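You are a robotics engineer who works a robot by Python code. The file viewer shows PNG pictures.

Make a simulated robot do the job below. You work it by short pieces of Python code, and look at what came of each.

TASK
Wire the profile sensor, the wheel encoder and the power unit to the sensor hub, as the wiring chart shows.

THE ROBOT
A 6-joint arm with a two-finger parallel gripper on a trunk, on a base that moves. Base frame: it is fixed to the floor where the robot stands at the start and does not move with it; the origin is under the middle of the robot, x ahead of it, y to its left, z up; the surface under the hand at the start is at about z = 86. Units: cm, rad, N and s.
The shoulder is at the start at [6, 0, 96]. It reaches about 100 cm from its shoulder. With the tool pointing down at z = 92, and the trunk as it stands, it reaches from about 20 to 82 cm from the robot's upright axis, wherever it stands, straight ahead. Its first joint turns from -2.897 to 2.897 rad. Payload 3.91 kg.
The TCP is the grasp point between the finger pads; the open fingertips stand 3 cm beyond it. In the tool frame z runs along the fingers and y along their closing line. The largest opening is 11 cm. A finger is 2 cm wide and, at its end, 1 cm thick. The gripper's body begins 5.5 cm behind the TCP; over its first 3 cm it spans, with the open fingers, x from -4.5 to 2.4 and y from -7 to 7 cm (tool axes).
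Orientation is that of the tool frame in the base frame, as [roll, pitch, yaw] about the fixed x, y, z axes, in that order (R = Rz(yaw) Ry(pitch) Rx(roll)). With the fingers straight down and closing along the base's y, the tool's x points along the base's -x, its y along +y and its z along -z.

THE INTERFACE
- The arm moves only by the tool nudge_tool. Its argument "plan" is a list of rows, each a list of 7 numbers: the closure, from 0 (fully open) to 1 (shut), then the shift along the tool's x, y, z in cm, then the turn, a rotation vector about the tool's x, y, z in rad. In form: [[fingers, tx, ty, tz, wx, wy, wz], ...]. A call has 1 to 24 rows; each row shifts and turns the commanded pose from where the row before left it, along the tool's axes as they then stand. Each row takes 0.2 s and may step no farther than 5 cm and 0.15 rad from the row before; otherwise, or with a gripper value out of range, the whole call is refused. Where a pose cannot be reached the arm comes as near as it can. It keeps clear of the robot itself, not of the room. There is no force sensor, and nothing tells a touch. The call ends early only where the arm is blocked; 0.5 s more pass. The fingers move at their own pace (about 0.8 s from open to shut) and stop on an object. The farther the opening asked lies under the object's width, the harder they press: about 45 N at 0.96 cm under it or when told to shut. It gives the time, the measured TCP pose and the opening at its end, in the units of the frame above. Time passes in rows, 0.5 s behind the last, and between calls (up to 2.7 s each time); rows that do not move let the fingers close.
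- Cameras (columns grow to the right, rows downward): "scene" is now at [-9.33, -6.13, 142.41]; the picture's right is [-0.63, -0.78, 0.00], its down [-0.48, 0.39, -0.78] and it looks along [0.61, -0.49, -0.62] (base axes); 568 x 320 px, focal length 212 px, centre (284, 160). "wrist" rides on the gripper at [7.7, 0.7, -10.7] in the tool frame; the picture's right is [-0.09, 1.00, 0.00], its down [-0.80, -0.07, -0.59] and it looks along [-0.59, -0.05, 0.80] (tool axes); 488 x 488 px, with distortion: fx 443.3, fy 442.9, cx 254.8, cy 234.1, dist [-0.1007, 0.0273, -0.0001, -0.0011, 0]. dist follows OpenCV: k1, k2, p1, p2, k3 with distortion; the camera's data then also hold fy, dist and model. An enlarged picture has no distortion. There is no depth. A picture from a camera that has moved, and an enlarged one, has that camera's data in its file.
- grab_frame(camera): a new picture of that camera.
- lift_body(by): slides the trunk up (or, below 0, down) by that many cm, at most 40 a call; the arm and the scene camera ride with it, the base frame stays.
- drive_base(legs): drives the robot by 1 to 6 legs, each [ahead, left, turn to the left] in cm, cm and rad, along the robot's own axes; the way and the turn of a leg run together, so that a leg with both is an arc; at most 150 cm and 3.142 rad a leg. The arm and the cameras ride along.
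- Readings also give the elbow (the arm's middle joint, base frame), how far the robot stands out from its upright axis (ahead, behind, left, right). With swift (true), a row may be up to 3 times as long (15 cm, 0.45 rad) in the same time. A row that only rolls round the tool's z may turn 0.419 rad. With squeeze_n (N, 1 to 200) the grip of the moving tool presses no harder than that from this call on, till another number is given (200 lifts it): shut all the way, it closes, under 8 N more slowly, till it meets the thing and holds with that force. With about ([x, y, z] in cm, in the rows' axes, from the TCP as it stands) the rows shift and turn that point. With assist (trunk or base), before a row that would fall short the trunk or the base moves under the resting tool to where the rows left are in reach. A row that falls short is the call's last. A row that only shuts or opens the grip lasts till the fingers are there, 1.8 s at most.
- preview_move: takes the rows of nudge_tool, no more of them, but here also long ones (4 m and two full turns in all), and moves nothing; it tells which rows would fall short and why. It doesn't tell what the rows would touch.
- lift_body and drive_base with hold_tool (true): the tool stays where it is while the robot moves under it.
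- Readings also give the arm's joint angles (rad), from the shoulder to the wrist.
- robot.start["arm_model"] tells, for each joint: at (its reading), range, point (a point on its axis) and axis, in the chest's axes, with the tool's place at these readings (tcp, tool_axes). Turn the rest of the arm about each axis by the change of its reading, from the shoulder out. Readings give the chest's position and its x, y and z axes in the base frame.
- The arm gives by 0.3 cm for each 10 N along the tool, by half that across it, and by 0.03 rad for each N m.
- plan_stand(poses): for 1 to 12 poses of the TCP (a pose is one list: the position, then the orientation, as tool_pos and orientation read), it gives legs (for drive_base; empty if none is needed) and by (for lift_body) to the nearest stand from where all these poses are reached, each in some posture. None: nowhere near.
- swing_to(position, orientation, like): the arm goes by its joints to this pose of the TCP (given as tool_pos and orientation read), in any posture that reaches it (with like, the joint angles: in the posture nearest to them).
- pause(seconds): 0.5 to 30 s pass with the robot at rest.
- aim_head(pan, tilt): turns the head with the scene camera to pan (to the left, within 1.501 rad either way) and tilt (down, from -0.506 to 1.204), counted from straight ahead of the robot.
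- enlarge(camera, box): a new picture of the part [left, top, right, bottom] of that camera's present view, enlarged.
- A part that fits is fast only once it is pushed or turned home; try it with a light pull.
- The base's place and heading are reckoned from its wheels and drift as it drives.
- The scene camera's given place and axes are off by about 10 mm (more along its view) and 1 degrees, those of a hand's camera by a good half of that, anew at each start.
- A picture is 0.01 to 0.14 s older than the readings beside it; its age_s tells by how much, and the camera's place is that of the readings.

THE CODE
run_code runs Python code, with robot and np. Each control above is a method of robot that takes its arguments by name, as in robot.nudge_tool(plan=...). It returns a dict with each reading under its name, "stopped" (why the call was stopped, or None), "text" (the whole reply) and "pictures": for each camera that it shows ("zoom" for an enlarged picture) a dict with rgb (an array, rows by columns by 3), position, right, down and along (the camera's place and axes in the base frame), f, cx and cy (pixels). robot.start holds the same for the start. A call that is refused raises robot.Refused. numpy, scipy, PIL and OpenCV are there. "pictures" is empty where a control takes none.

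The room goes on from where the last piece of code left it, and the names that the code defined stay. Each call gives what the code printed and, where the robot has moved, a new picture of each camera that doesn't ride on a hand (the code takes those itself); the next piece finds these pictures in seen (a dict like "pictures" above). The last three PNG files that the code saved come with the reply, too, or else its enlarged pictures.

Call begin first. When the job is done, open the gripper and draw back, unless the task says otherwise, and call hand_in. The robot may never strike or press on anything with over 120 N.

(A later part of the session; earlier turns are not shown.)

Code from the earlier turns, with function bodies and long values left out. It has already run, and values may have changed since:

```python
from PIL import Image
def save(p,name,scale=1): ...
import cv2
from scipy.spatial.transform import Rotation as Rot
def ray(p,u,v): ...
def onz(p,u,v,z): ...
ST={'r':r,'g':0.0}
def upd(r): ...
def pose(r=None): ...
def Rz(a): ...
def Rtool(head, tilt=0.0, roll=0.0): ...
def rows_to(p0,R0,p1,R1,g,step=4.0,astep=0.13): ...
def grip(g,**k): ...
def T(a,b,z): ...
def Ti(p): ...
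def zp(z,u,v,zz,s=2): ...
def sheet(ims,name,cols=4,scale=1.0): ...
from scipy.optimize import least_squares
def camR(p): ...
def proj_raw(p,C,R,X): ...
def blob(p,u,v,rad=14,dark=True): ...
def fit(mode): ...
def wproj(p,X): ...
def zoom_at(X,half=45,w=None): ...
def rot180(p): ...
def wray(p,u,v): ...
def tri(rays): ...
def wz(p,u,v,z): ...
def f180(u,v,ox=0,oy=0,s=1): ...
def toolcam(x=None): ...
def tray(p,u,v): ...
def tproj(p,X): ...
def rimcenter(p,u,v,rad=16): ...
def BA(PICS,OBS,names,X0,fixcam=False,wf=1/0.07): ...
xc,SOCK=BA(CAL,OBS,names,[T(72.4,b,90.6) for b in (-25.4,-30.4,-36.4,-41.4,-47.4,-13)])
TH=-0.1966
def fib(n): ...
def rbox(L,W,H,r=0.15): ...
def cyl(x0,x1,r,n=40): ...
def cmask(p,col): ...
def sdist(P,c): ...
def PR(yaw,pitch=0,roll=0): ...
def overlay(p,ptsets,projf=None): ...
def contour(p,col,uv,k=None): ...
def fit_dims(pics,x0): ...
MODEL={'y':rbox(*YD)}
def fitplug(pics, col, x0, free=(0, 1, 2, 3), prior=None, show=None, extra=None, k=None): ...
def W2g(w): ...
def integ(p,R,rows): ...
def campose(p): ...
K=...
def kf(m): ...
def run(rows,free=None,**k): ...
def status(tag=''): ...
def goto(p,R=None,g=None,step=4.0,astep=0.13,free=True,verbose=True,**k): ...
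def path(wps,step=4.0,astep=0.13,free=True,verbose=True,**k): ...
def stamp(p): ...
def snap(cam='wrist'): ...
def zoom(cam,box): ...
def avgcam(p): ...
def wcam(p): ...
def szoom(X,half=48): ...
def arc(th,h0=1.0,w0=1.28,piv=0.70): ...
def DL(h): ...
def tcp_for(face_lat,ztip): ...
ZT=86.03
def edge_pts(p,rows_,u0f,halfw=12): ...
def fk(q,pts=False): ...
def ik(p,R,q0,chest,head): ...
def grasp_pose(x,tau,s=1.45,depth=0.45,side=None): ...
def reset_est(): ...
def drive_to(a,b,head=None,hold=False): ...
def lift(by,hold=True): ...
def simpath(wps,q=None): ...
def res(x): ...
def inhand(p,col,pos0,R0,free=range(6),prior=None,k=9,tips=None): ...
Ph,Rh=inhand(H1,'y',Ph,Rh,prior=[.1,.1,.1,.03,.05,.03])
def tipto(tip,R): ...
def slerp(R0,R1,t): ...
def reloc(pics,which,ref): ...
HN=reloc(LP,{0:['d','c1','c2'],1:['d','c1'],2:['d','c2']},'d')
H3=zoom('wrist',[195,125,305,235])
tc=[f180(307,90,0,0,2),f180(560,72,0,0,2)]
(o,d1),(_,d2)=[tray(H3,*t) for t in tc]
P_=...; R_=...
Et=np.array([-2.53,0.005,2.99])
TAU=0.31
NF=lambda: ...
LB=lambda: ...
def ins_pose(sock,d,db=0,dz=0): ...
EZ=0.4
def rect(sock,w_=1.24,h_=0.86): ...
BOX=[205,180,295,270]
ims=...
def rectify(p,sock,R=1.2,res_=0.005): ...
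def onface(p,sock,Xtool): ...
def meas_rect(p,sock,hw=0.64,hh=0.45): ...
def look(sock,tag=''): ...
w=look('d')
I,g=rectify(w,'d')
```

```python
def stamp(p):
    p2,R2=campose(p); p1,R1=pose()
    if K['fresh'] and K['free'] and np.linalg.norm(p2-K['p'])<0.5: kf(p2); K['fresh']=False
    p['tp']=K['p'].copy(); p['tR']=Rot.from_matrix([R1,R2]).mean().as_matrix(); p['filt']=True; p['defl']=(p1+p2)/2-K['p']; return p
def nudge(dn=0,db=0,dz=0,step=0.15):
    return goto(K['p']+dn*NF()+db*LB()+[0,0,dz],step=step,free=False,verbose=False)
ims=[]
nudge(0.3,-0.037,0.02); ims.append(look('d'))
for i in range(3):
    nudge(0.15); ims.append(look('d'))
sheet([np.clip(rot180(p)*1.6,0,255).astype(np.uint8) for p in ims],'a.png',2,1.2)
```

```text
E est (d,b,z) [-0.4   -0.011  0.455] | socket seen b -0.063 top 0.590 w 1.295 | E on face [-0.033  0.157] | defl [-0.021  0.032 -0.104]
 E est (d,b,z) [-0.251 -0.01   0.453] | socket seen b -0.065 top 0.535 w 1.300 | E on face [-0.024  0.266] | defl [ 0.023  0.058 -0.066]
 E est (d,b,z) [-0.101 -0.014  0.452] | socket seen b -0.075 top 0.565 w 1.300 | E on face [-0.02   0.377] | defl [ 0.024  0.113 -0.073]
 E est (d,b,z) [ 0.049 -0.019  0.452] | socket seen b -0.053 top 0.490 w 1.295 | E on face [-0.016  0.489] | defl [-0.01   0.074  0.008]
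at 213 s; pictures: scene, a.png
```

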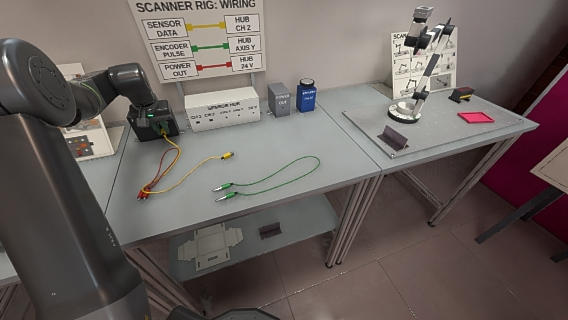

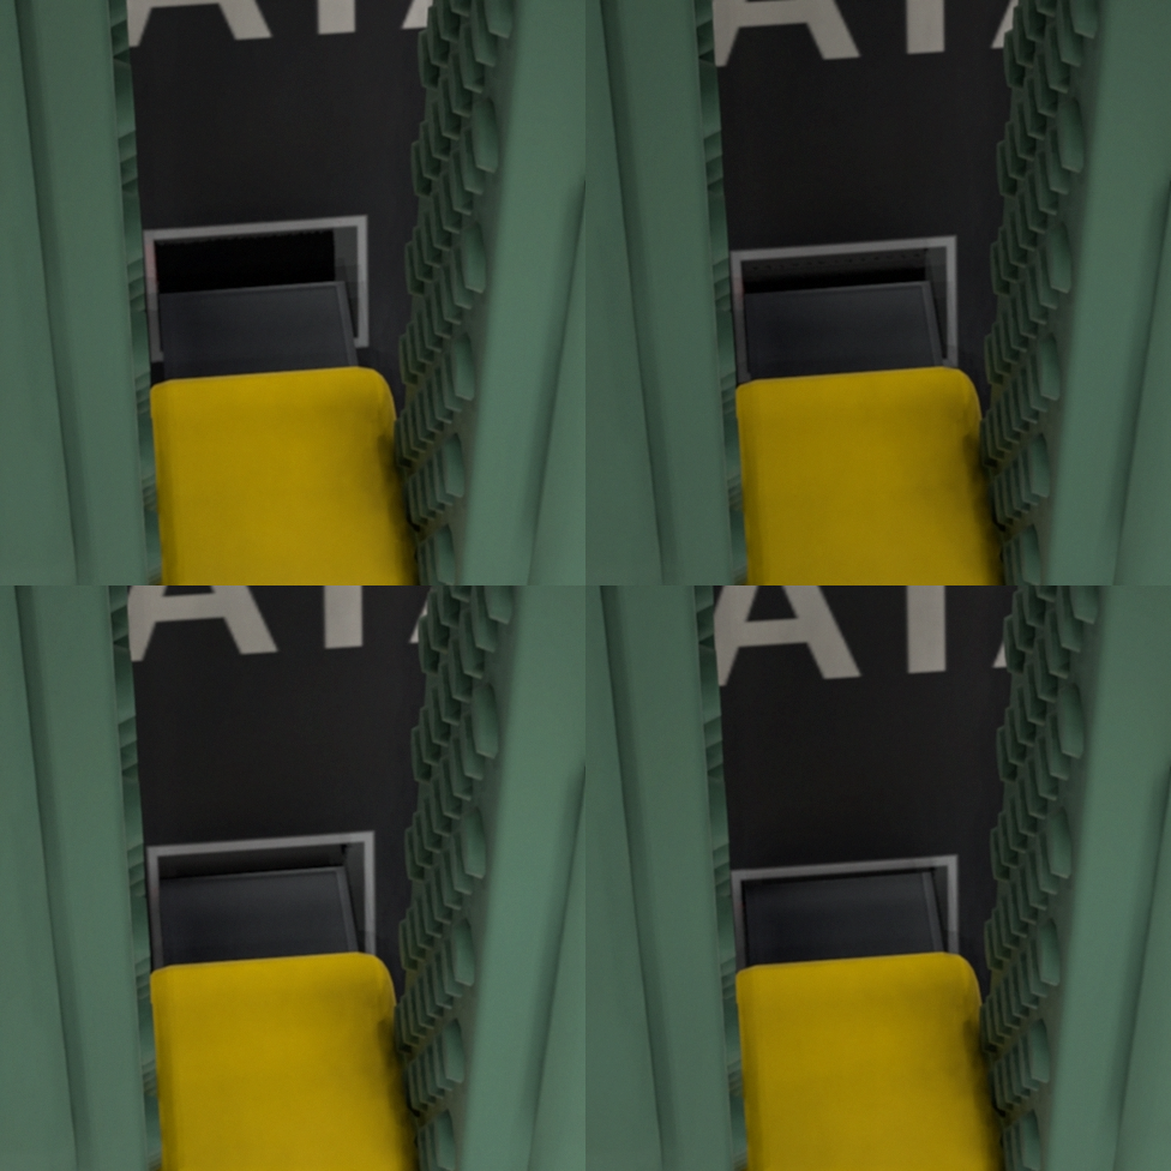

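```python
ims=[]
nudge(0.15,-0.04,0.0); ims.append(look('d'))
for i in range(3):
    nudge(0.2); ims.append(look('d')); status()
    if Ti(ims[-1]['defl'])[0]<-0.3: break
sheet([np.clip(rot180(p)*1.6,0,255).astype(np.uint8) for p in ims],'a.png',2,1.2)
```

```text
E est (d,b,z) [ 0.199 -0.057  0.452] | socket seen b -0.065 top 0.545 w 1.290 | E on face [-0.046  0.601] | defl [-0.08   0.107  0.038]
 E est (d,b,z) [ 0.395 -0.049  0.447] | socket seen b -0.038 top 0.540 w 1.285 | E on face [-0.028  0.742] | defl [-0.175  0.047 -0.004]
 est [ 68.608 -14.708  93.024] meas-est [-0.163  0.035 -0.004] a [ 1.  2. -0.] w 1.38 q [0.78, 0.78, 0.0, 1.0, -0.03, 1.06, 0.1]
 E est (d,b,z) [ 0.591 -0.044  0.441] | socket seen b -0.038 top 0.550 w 1.285 | E on face [-0.014  0.885] | defl [-0.161 -0.001 -0.023]
 est [ 68.808 -14.708  93.024] meas-est [-0.183 -0.051 -0.004] a [ 2.  4. -0.] w 1.38 q [0.78, 0.79, 0.0, 0.98, -0.03, 1.06, 0.1]
 E est (d,b,z) [ 0.788 -0.05   0.435] | socket seen b -0.040 top 0.610 w 1.280 | E on face [-0.008  1.029] | defl [-0.267 -0.03  -0.006]
 est [ 69.008 -14.708  93.024] meas-est [-0.301 -0.055  0.046] a [ 2.  7. -2.] w 1.38 q [0.78, 0.79, 0.0, 0.98, -0.03, 1.07, 0.1]
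at 216 s; pictures: scene, a.png
```

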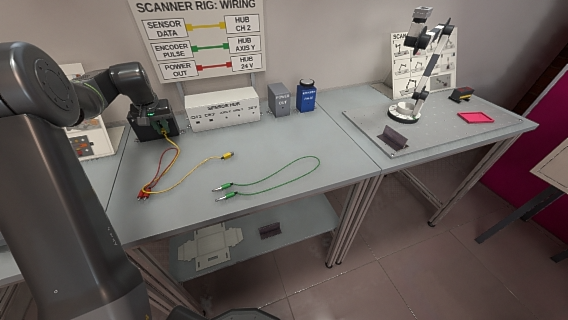

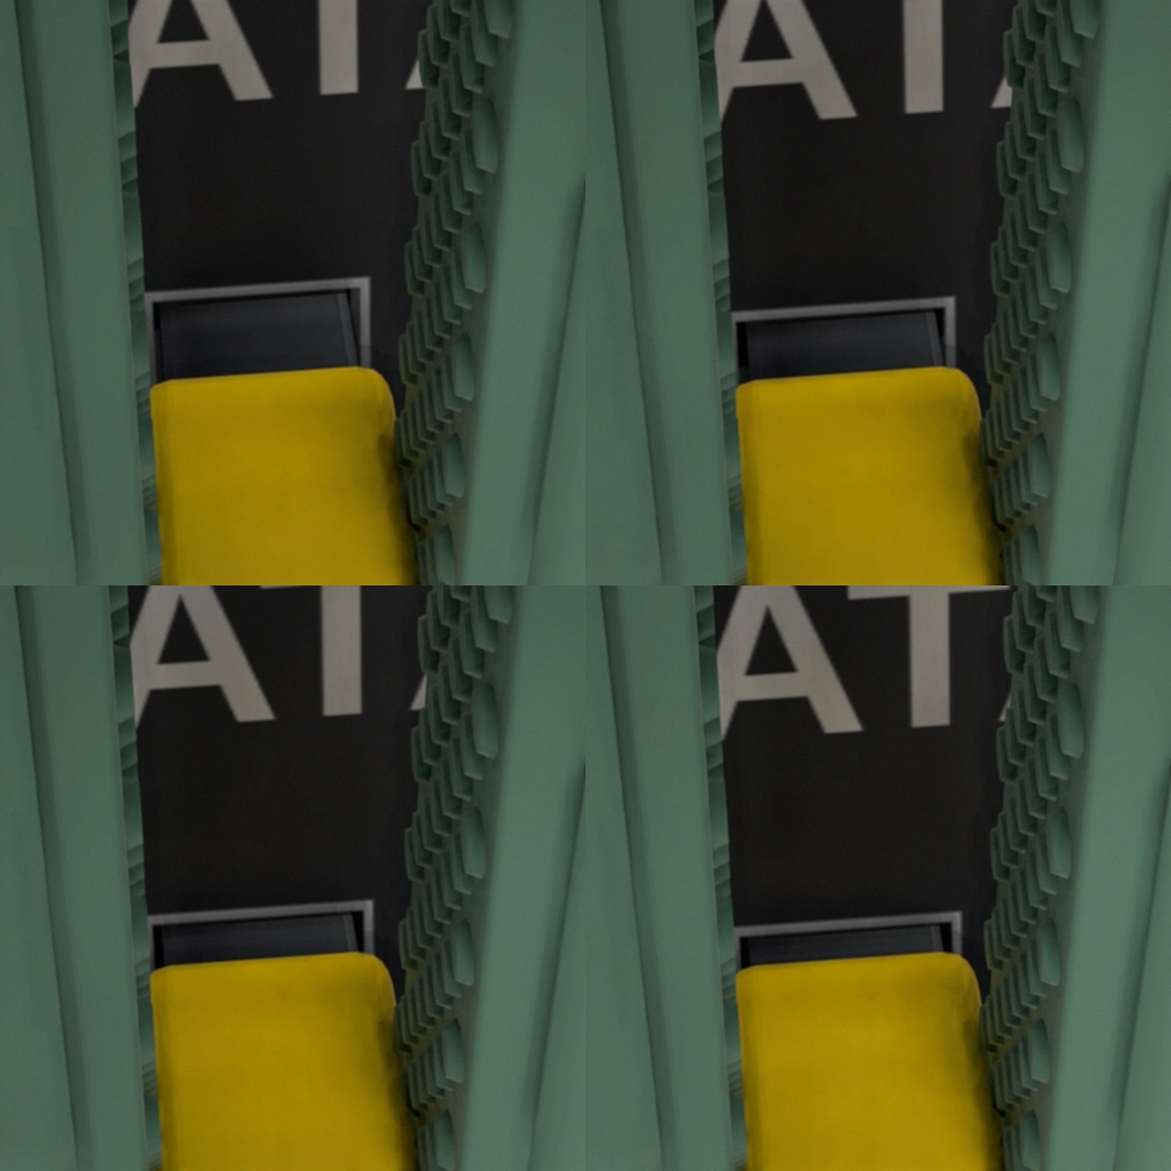

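```python
def textrow(p):
    G=rot180(p).astype(float).mean(2)[:260,262:290].mean(1); d=np.gradient(cv2.GaussianBlur(G[:,None],(0,0),1.2)[:,0]); k=np.argmin(d[5:])+5
    return k+0.5*(d[k-1]-d[k+1])/(d[k-1]-2*d[k]+d[k+1])
print([round(textrow(p),1) for p in ims])
ims=[]
for i in range(4):
    nudge(0.2); w=zoom('wrist',BOX); ims.append(w); print(round(textrow(w),1),Ti(w['defl'])); status()
    if Ti(w['defl'])[0]<-0.6: break
sheet([np.clip(rot180(p)*1.6,0,255).astype(np.uint8) for p in ims],'a.png',2,1.2)
```

```text
[np.float64(77.8), np.float64(93.4), np.float64(107.6), np.float64(117.1)]
123.8 [-0.309  0.047  0.   ]
 est [ 69.208 -14.709  93.024] meas-est [-0.365  0.033 -0.034] a [ 1. 12. -0.] w 1.38 q [0.78, 0.8, 0.0, 0.97, -0.03, 1.08, 0.09]
146.6 [-0.262 -0.005  0.033]
 est [ 69.408 -14.709  93.024] meas-est [-0.261 -0.11   0.116] a [ 1. 10. -2.] w 1.38 q [0.78, 0.8, 0.0, 0.96, -0.03, 1.08, 0.1]
157.1 [-0.325  0.06   0.072]
 est [ 69.608 -14.709  93.024] meas-est [-0.312  0.012  0.066] a [ 1. 12. -0.] w 1.38 q [0.78, 0.81, 0.0, 0.95, -0.03, 1.09, 0.09]
158.1 [-0.518  0.016  0.038]
 est [ 69.808 -14.709  93.024] meas-est [-0.5    0.004  0.076] a [ 1. 15. -1.] w 1.38 q [0.78, 0.81, 0.0, 0.94, -0.03, 1.09, 0.09]
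at 219 s; pictures: scene, a.png
```

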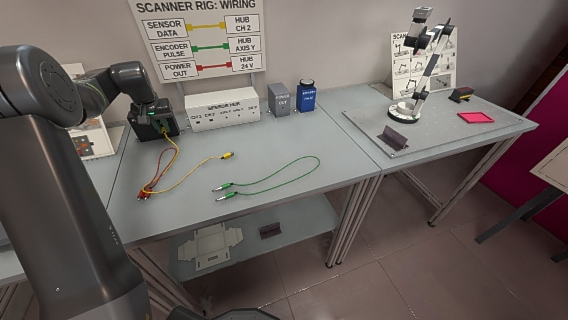

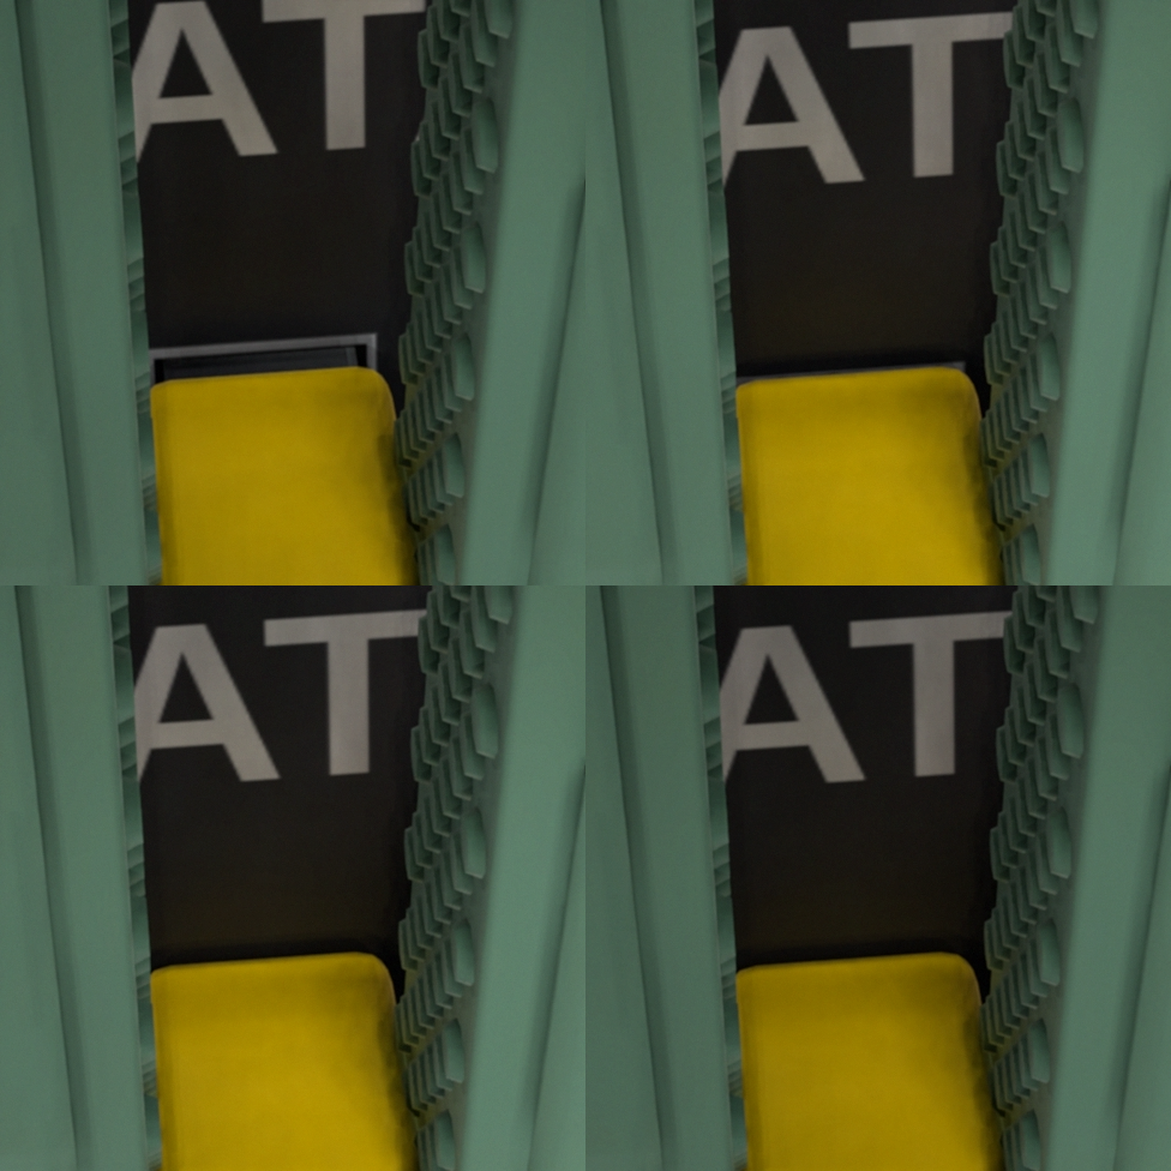

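```python
def stepn(dn):
    nudge(dn); w=zoom('wrist',BOX); print('cmd a %.2f'%Ti(K['p'])[0],'row',round(textrow(w),1),'defl',Ti(w['defl']),'rot',np.round(Rz(-TH)@Rot.from_matrix(w['tR']@K['R'].T).as_rotvec()*1000)); return w
for dn in (0.15,-0.4,-0.25,-0.1,-0.1): w=stepn(dn)
sheet([np.clip(rot180(w)*1.6,0,255).astype(np.uint8)],'a.png',1,1.2)
```

```text
cmd a 69.96 row 159.6 defl [-0.662  0.033  0.072] rot [ 1. 19. -0.]
cmd a 69.56 row 158.3 defl [-0.221 -0.05   0.056] rot [ 2. 10.  0.]
cmd a 69.31 row 157.0 defl [-0.074  0.029 -0.004] rot [ 2.  5. -1.]
cmd a 69.21 row 156.1 defl [0.044 0.006 0.018] rot [ 2.  1. -0.]
cmd a 69.11 row 155.3 defl [0.167 0.039 0.029] rot [-0. -1. -3.]
at 222 s; pictures: scene, a.png
```

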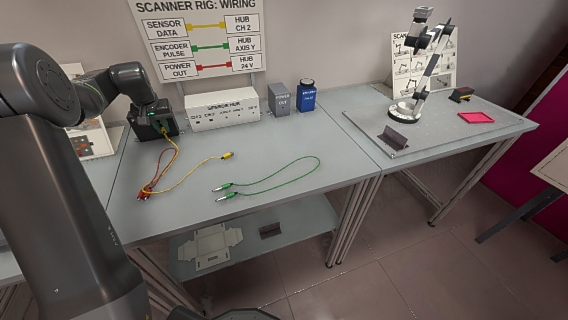

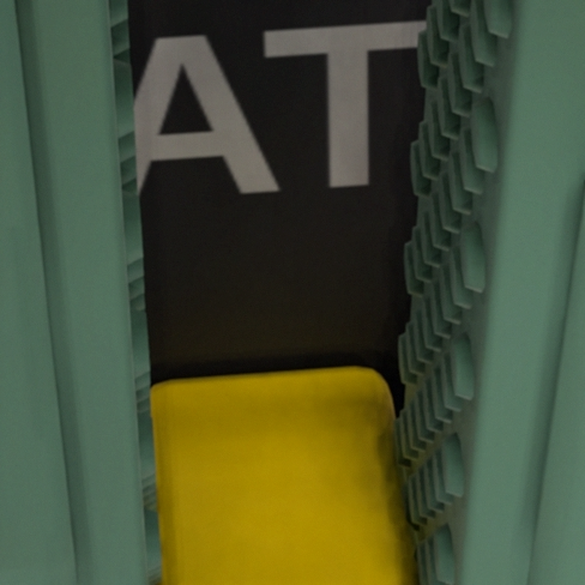

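```python
stepn(0.55); stepn(-0.33)
grip(W2g(3.2)); run([[ST['g'],0,0,0,0,0,0]]*2)
wa=zoom('wrist',[175,120,325,270])
goto(K['p']-4*K['R'][:,2],step=1.0,free=True)
goto(T(64,-19,97),Rtool(TH+0.6,0.2),g=0.0); wb=zoom_at(SOCK['d']-1.3*NF(),60)
goto(T(52,-32,101),Rtool(TH-1.0,0.0))
sheet([np.clip(rot180(p)*1.4,0,255).astype(np.uint8) for p in (wa,wb)],'a.png',2,1.3); save(szoom(T(56,-16,87),70),'b.png',2)
```

```text
cmd a 69.66 row 156.7 defl [-0.393  0.001  0.019] rot [-0.  7. -2.]
cmd a 69.33 row 156.5 defl [-0.067  0.059  0.044] rot [ 0.  5. -1.]
width 3.16
 est [ 68.15  -14.666  96.883] meas-est [0.032 0.032 0.037] a [-3. -2. -3.] w 3.16 q [0.78, 0.74, 0.0, 0.96, -0.03, 1.13, 0.1]
 est [ 64.018 -18.962  97.037] meas-est [0.006 0.013 0.013] a [-2. -2. -2.] w 10.97 q [0.89, 0.72, 0.0, 0.95, 0.12, 1.31, -0.65]
 est [ 51.864 -31.951 101.037] meas-est [-0.049  0.017  0.013] a [ 2. -3.  3.] w 10.97 q [1.09, 0.56, 0.0, 1.11, 0.0, 1.47, 0.77]
at 231 s; pictures: scene, a.png, b.png
```

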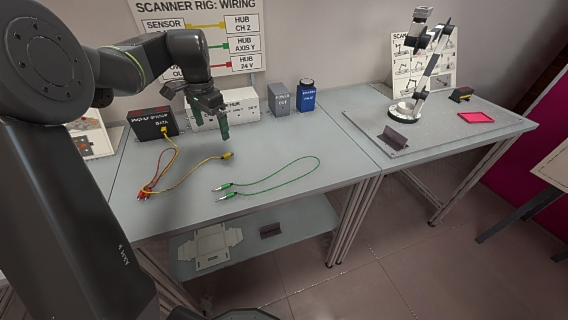

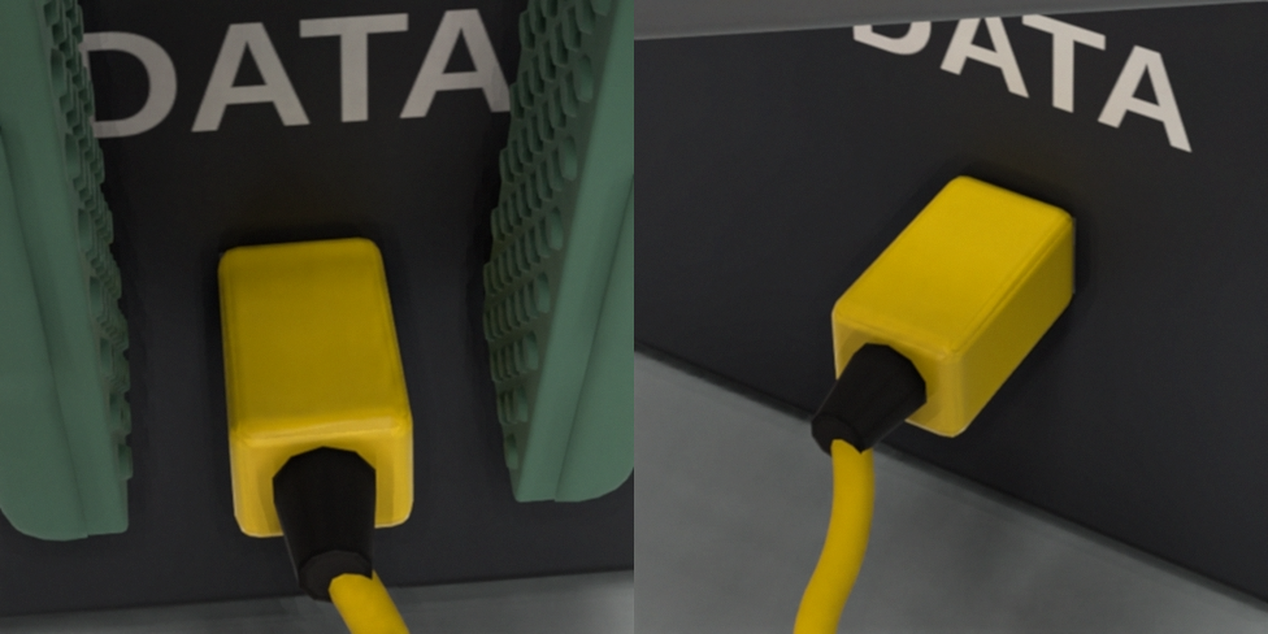

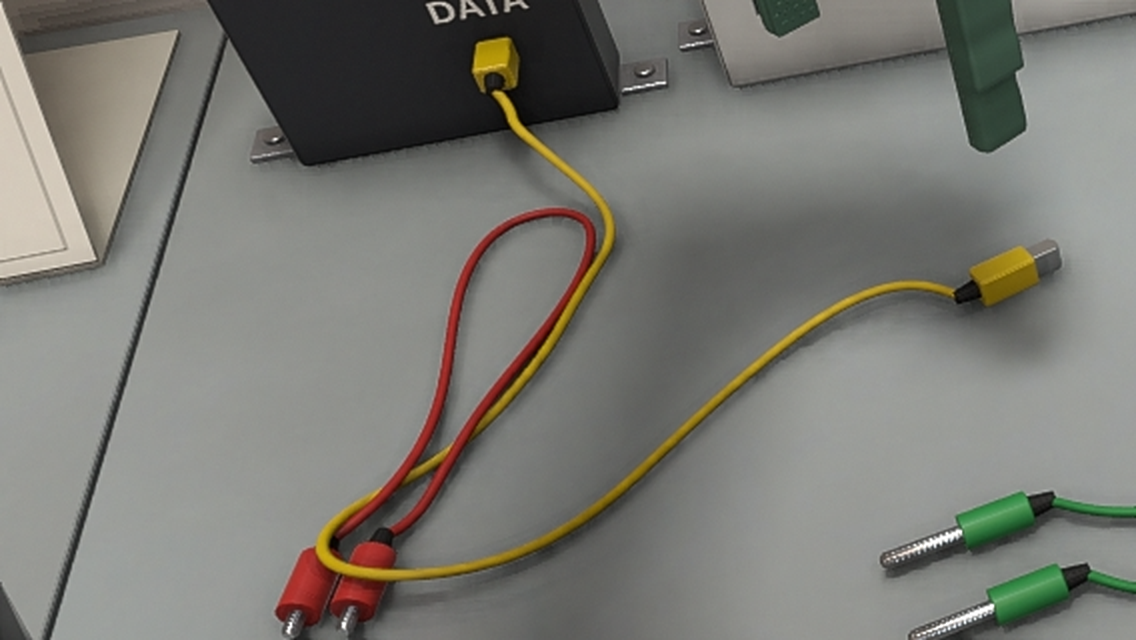

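```python
h=TH-1.46; D,Lf=DL(h); cc=T(52.7,-34.2,ZT+0.76)
goto(np.r_[cc[:2],93.5],Rtool(h),g=0.5); pa=zoom_at(cc,80)
y2=fitplug([pa],'y',np.r_[cc+1.3*D,h,0,0],free=(0,1,3),show='a.png')
h=y2[3]; D,Lf=DL(h); c=y2[:3]-1.3*D
goto(np.r_[c[:2],ZT+3.45],Rtool(h),g=W2g(3.5),step=1.0)
grip(1.0,squeeze_n=25); run([[1,0,0,0,0,0,0]]*2); print(ST['r']['grip_width'])
goto(K['p']+[0,0,3.5],step=1.5)
path([(T(44,-34,93),Rtool(TH-1.75)),(T(35,-32,92.5),Rtool(TH-2.05))],step=2.0)
save(szoom(T(46,-18,87),95),'b.png',2)
```

```text
est [ 52.815 -34.289  93.477] meas-est [ 0.037 -0.029 -0.007] a [-1.  2.  1.] w 5.45 q [1.13, 0.65, 0.0, 1.18, -0.0, 1.31, 1.19]
plug front [ 53.001 -35.547  86.79 ] yaw -1.239 pitch 0.0 roll 0.0 med 0.7
 est [ 52.527 -34.29   89.524] meas-est [-0.042  0.022  0.036] a [-0.  1. -1.] w 3.46 q [1.13, 0.68, 0.0, 1.24, -0.0, 1.22, 0.97]
width 1.18
1.18
 est [ 52.595 -34.281  93.018] meas-est [ 0.084  0.011 -0.008] a [-1. -3.  0.] w 1.18 q [1.13, 0.65, 0.0, 1.2, -0.0, 1.3, 0.97]
 est [ 34.87  -32.011  92.5  ] meas-est [-0.046 -0.004 -0.   ] a [-2.  0. -3.] w 1.18 q [1.2, 0.3, 0.0, 1.72, -0.0, 1.11, 1.72]
at 239 s; pictures: scene, a.png, b.png
```

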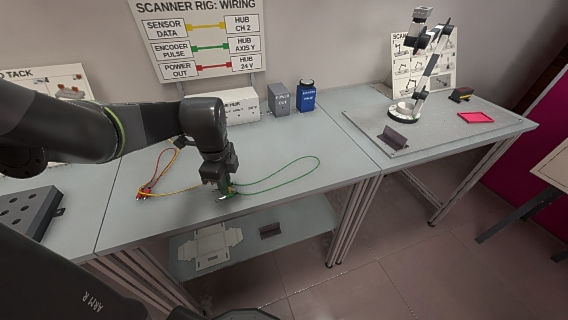

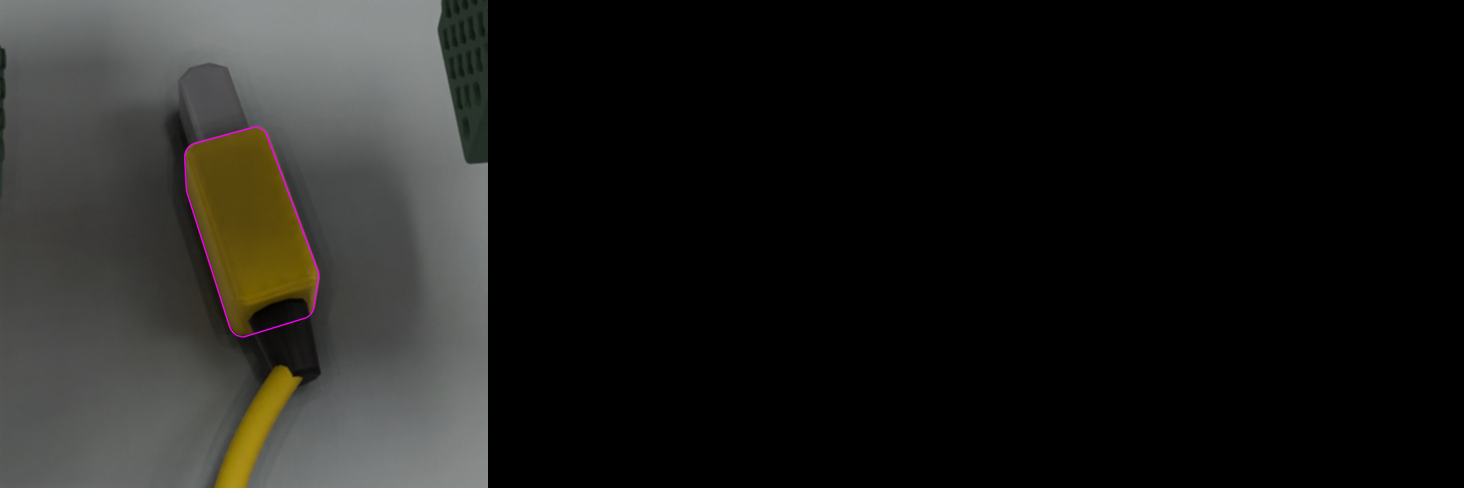

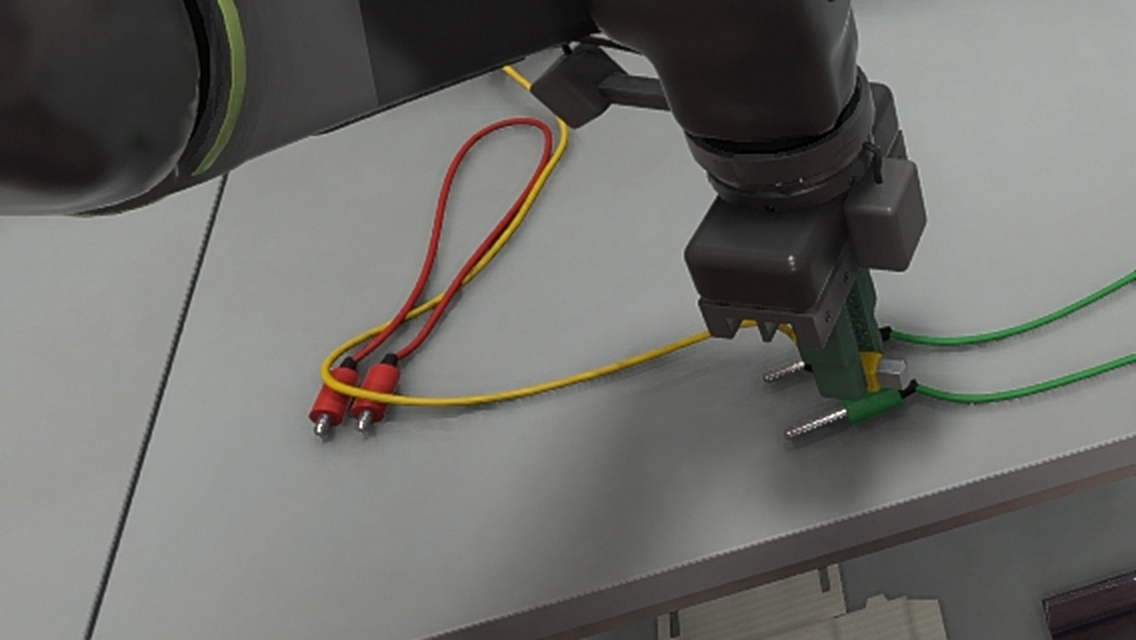

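```python
path([(T(27.0,-28,91.5),Rtool(TH-2.3)),(T(27.4,-27.5,89.35),None)],step=1.5)
ims=[rot180(snap())]
for wd in (1.7,3.0):
    grip(W2g(wd)); run([[ST['g'],0,0,0,0,0,0]]*3); ims.append(rot180(zoom('wrist',[105,0,385,280])))
sheet(ims,'a.png',3,1.0); save(szoom(T(40,-20,87),85),'b.png',2)
```

```text
est [ 27.423 -27.501  89.252] meas-est [ 0.007 -0.    -0.032] a [ 0.  4. -3.] w 1.18 q [1.14, 0.17, 0.0, 1.99, -0.0, 0.98, 2.03]
width 1.69
width 2.97
at 246 s; pictures: scene, a.png, b.png
```

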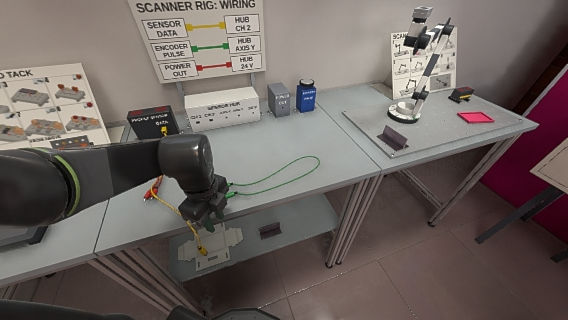

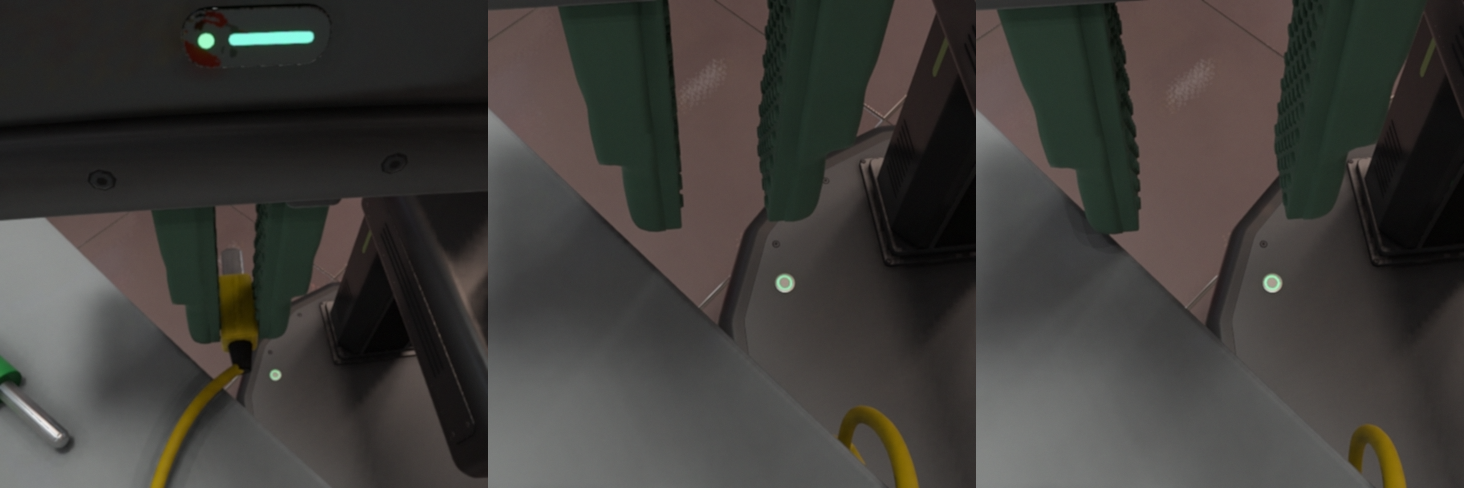

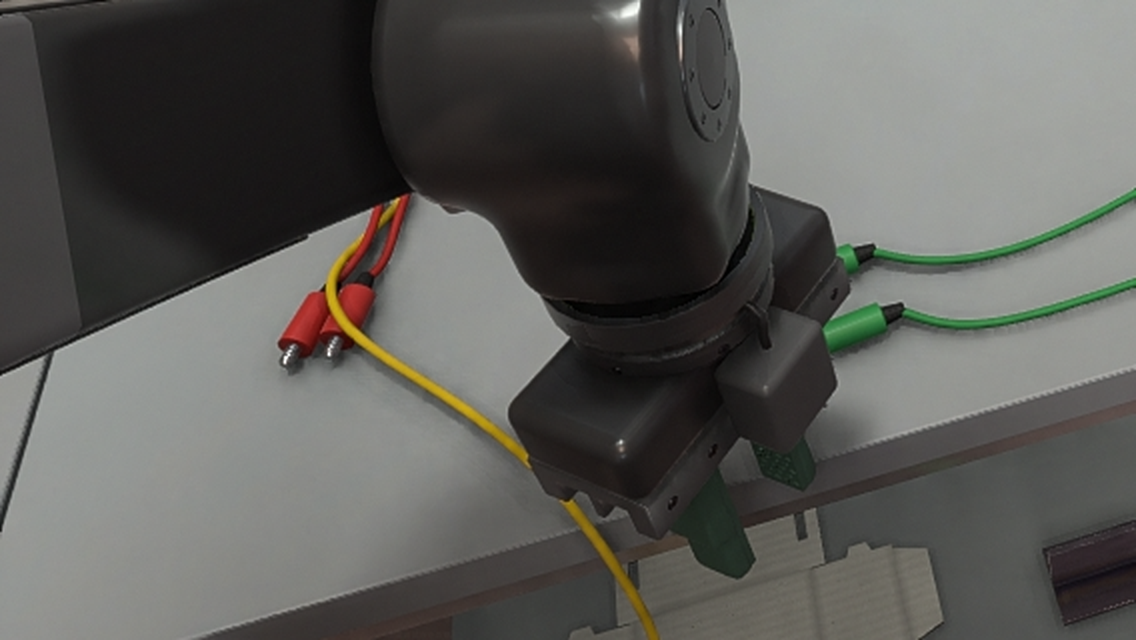

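```python
goto(K['p']+[0,0,5],step=1.5); grip(0.0,squeeze_n=200)
goto(T(27,-20,93),Rtool(TH,0.15)); upd(robot.pause(seconds=2))
w=snap(); sheet([rot180(w)],'a.png',1,1.5); save(szoom(T(29,-20,80),70),'b.png',2)
```

```text
est [ 27.38  -27.581  94.33 ] meas-est [-0.04  -0.082  0.06 ] a [ 3.  4. -2.] w 2.97 q [1.14, 0.09, 0.0, 1.9, 0.0, 1.16, 2.02]
width 10.99
 est [ 26.995 -19.949  92.941] meas-est [-0.002  0.018 -0.021] a [-3. -0.  4.] w 10.99 q [0.87, -0.04, 0.0, 2.07, -0.0, 0.96, -0.0]
at 256 s; pictures: scene, a.png, b.png
```

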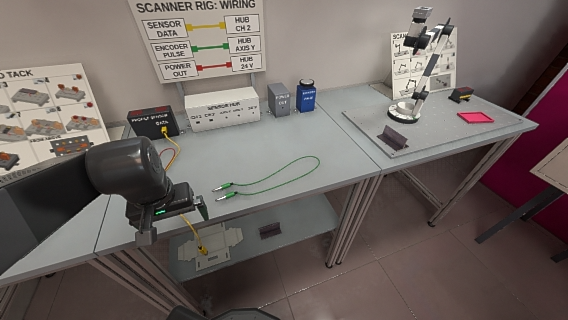

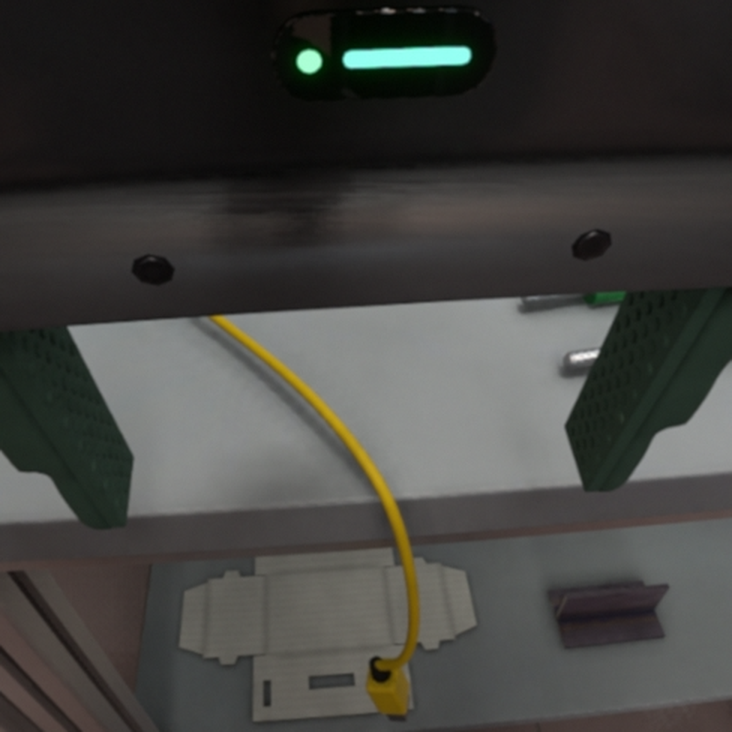

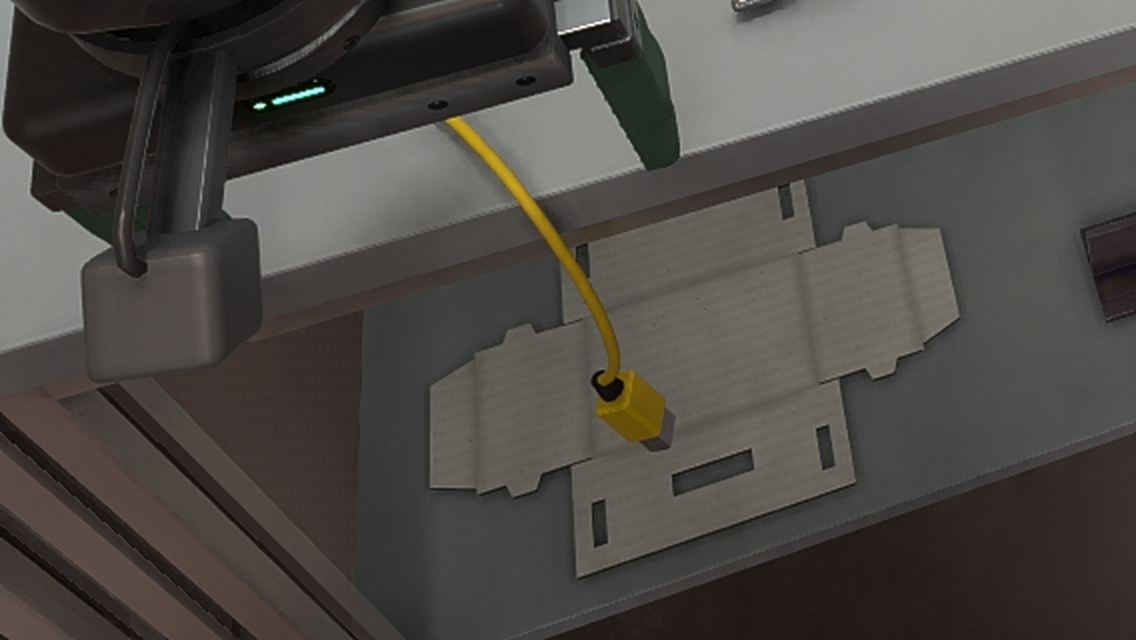

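```python
s_=snap('scene'); zs=szoom(T(29,-20,80),70)
X,e=tri([wray(w,*f180(389,692,0,0,1.5)),ray(zs,631/2,407/2)]); print(Ti(X),e)
cc=X; HP=[]
for a,b,z,hh,t in [(27,-21,90.5,0,0.0),(27,-22,90.5,-1.4,-0.25),(27,-19,90.5,1.2,-0.25),(26,-21,90.5,-0.6,-0.15)]:
    goto(T(a,b,z),Rtool(TH+hh,t)); HP.append(zoom_at(cc,50))
sheet([rot180(p) for p in HP],'a.png',2,1.2)
```

```text
[ 26.401 -21.207  78.059] [0.087, 0.087]
 est [ 27.03  -20.98   90.482] meas-est [ 0.035  0.023 -0.022] a [-1.  6.  4.] w 10.99 q [0.9, 0.08, 0.0, 2.04, -0.0, 1.02, -0.04]
 est [ 26.981 -21.877  90.544] meas-est [-0.007  0.046  0.016] a [2. 1. 4.] w 10.99 q [1.12, 0.16, 0.0, 1.93, 0.25, 1.17, 1.03]
 est [ 26.949 -19.004  90.456] meas-est [-0.018 -0.001 -0.016] a [ 1. -2.  2.] w 10.99 q [0.67, 0.12, 0.0, 2.08, -0.24, 1.09, -0.88]
 est [ 25.923 -21.057  90.529] meas-est [-0.027 -0.02   0.011] a [-2.  2. -0.] w 10.99 q [0.97, 0.13, 0.0, 1.98, 0.08, 1.16, 0.46]
at 267 s; pictures: scene, a.png
```

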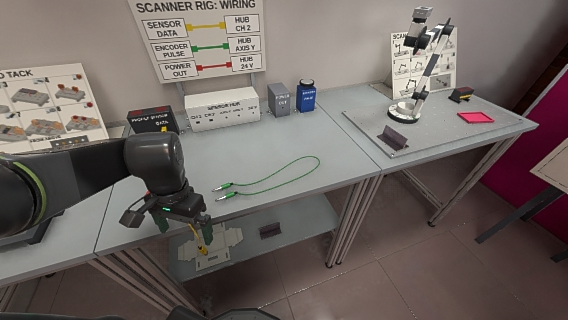

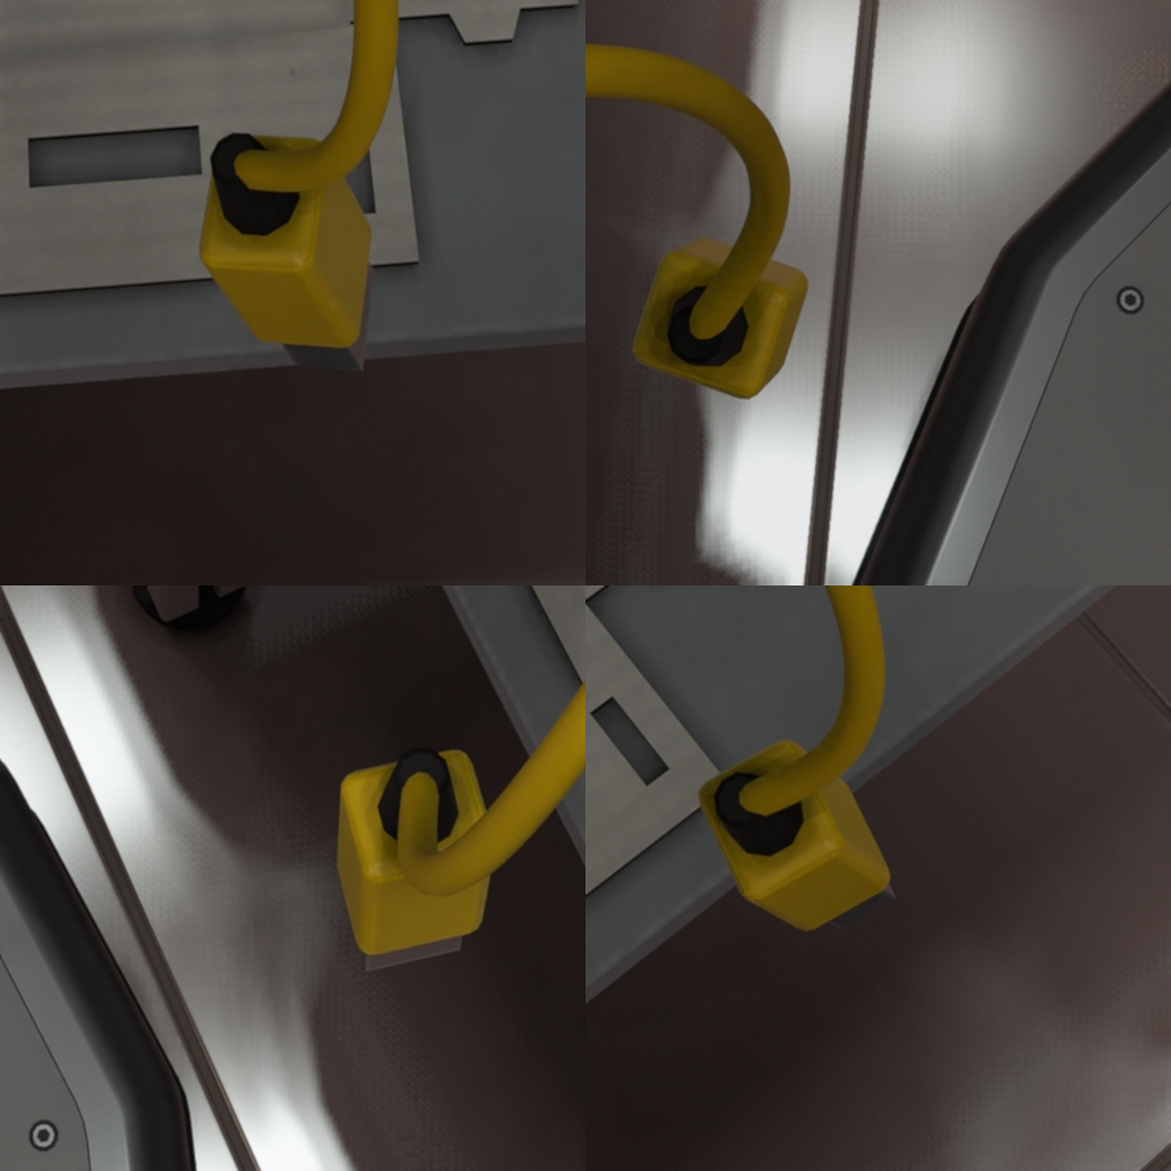

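```python
PT=[[(200,255),(203,215),(208,175),(225,305),(248,340),(300,345),(352,347),(362,310),(372,240),(358,205),(310,138),(275,137)],
[(634,348),(645,310),(660,265),(675,248),(700,239),(722,241),(790,265),(807,280),(802,315),(785,360),(755,396),(745,398),(690,380),(645,364)],
[(342,780),(339,820),(337,860),(348,905),(362,950),(375,954),(425,944),(478,933),(486,905),(490,810),(478,780),(462,752),(400,760),(350,771)],
[(699,800),(705,780),(740,760),(785,740),(800,745),(845,795),(868,835),(889,878),(885,890),(845,912),(810,930),(798,925),(745,895),(720,850)]]
offs=[(0,0),(585.6,0),(0,585.6),(585.6,585.6)]
cs=[np.array([f180(u,v,*o,1.2) for u,v in P]) for P,o in zip(PT,offs)]; cams=[wcam(p) for p in HP]
def res(x):
    X=x[:3]+MODEL['y']@PR(*x[3:6]).T
    return np.concatenate([sdist(proj_raw(p,cm[0]+x[6+3*i:9+3*i],cm[1],X),c_) for i,(p,cm,c_) in enumerate(zip(HP,cams,cs))]+[x[6:]/0.04])
best=None
for r0 in (0,0.8,1.57,-0.8):
    s=least_squares(res,np.r_[cc+T(0,-0.5,-1.2),TH-1.57,1.2,r0,np.zeros(12)],loss='soft_l1',f_scale=2)
    Rp=PR(*s.x[3:6]); print(round(s.cost,1),Ti(s.x[:3]),'f',Ti(Rp[:,0]),'side',Ti(Rp[:,1]),'tall',Ti(Rp[:,2]))
    if best is None or s.cost<best.cost: best=s
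yh=best.x[:6]; Rp=PR(*yh[3:])
sheet([overlay(p,[yh[:3]+MODEL['y']@Rp.T]) for p in HP],'a.png',2,1.0)
```

```text
151.6 [ 27.717 -21.432  73.69 ] f [-0.14  -0.115 -0.983] side [ 0.962 -0.249 -0.108] tall [-0.233 -0.962  0.145]
151.6 [ 27.717 -21.432  73.69 ] f [-0.14  -0.115 -0.983] side [ 0.962 -0.249 -0.108] tall [-0.233 -0.962  0.145]
43.7 [ 27.851 -21.628  73.351] f [-0.085 -0.237 -0.968] side [-0.22  -0.943  0.25 ] tall [-0.972  0.234  0.028]
151.6 [ 27.717 -21.432  73.69 ] f [-0.14  -0.115 -0.983] side [ 0.962 -0.249 -0.108] tall [-0.233 -0.962  0.145]
at 267 s; pictures: a.png
```

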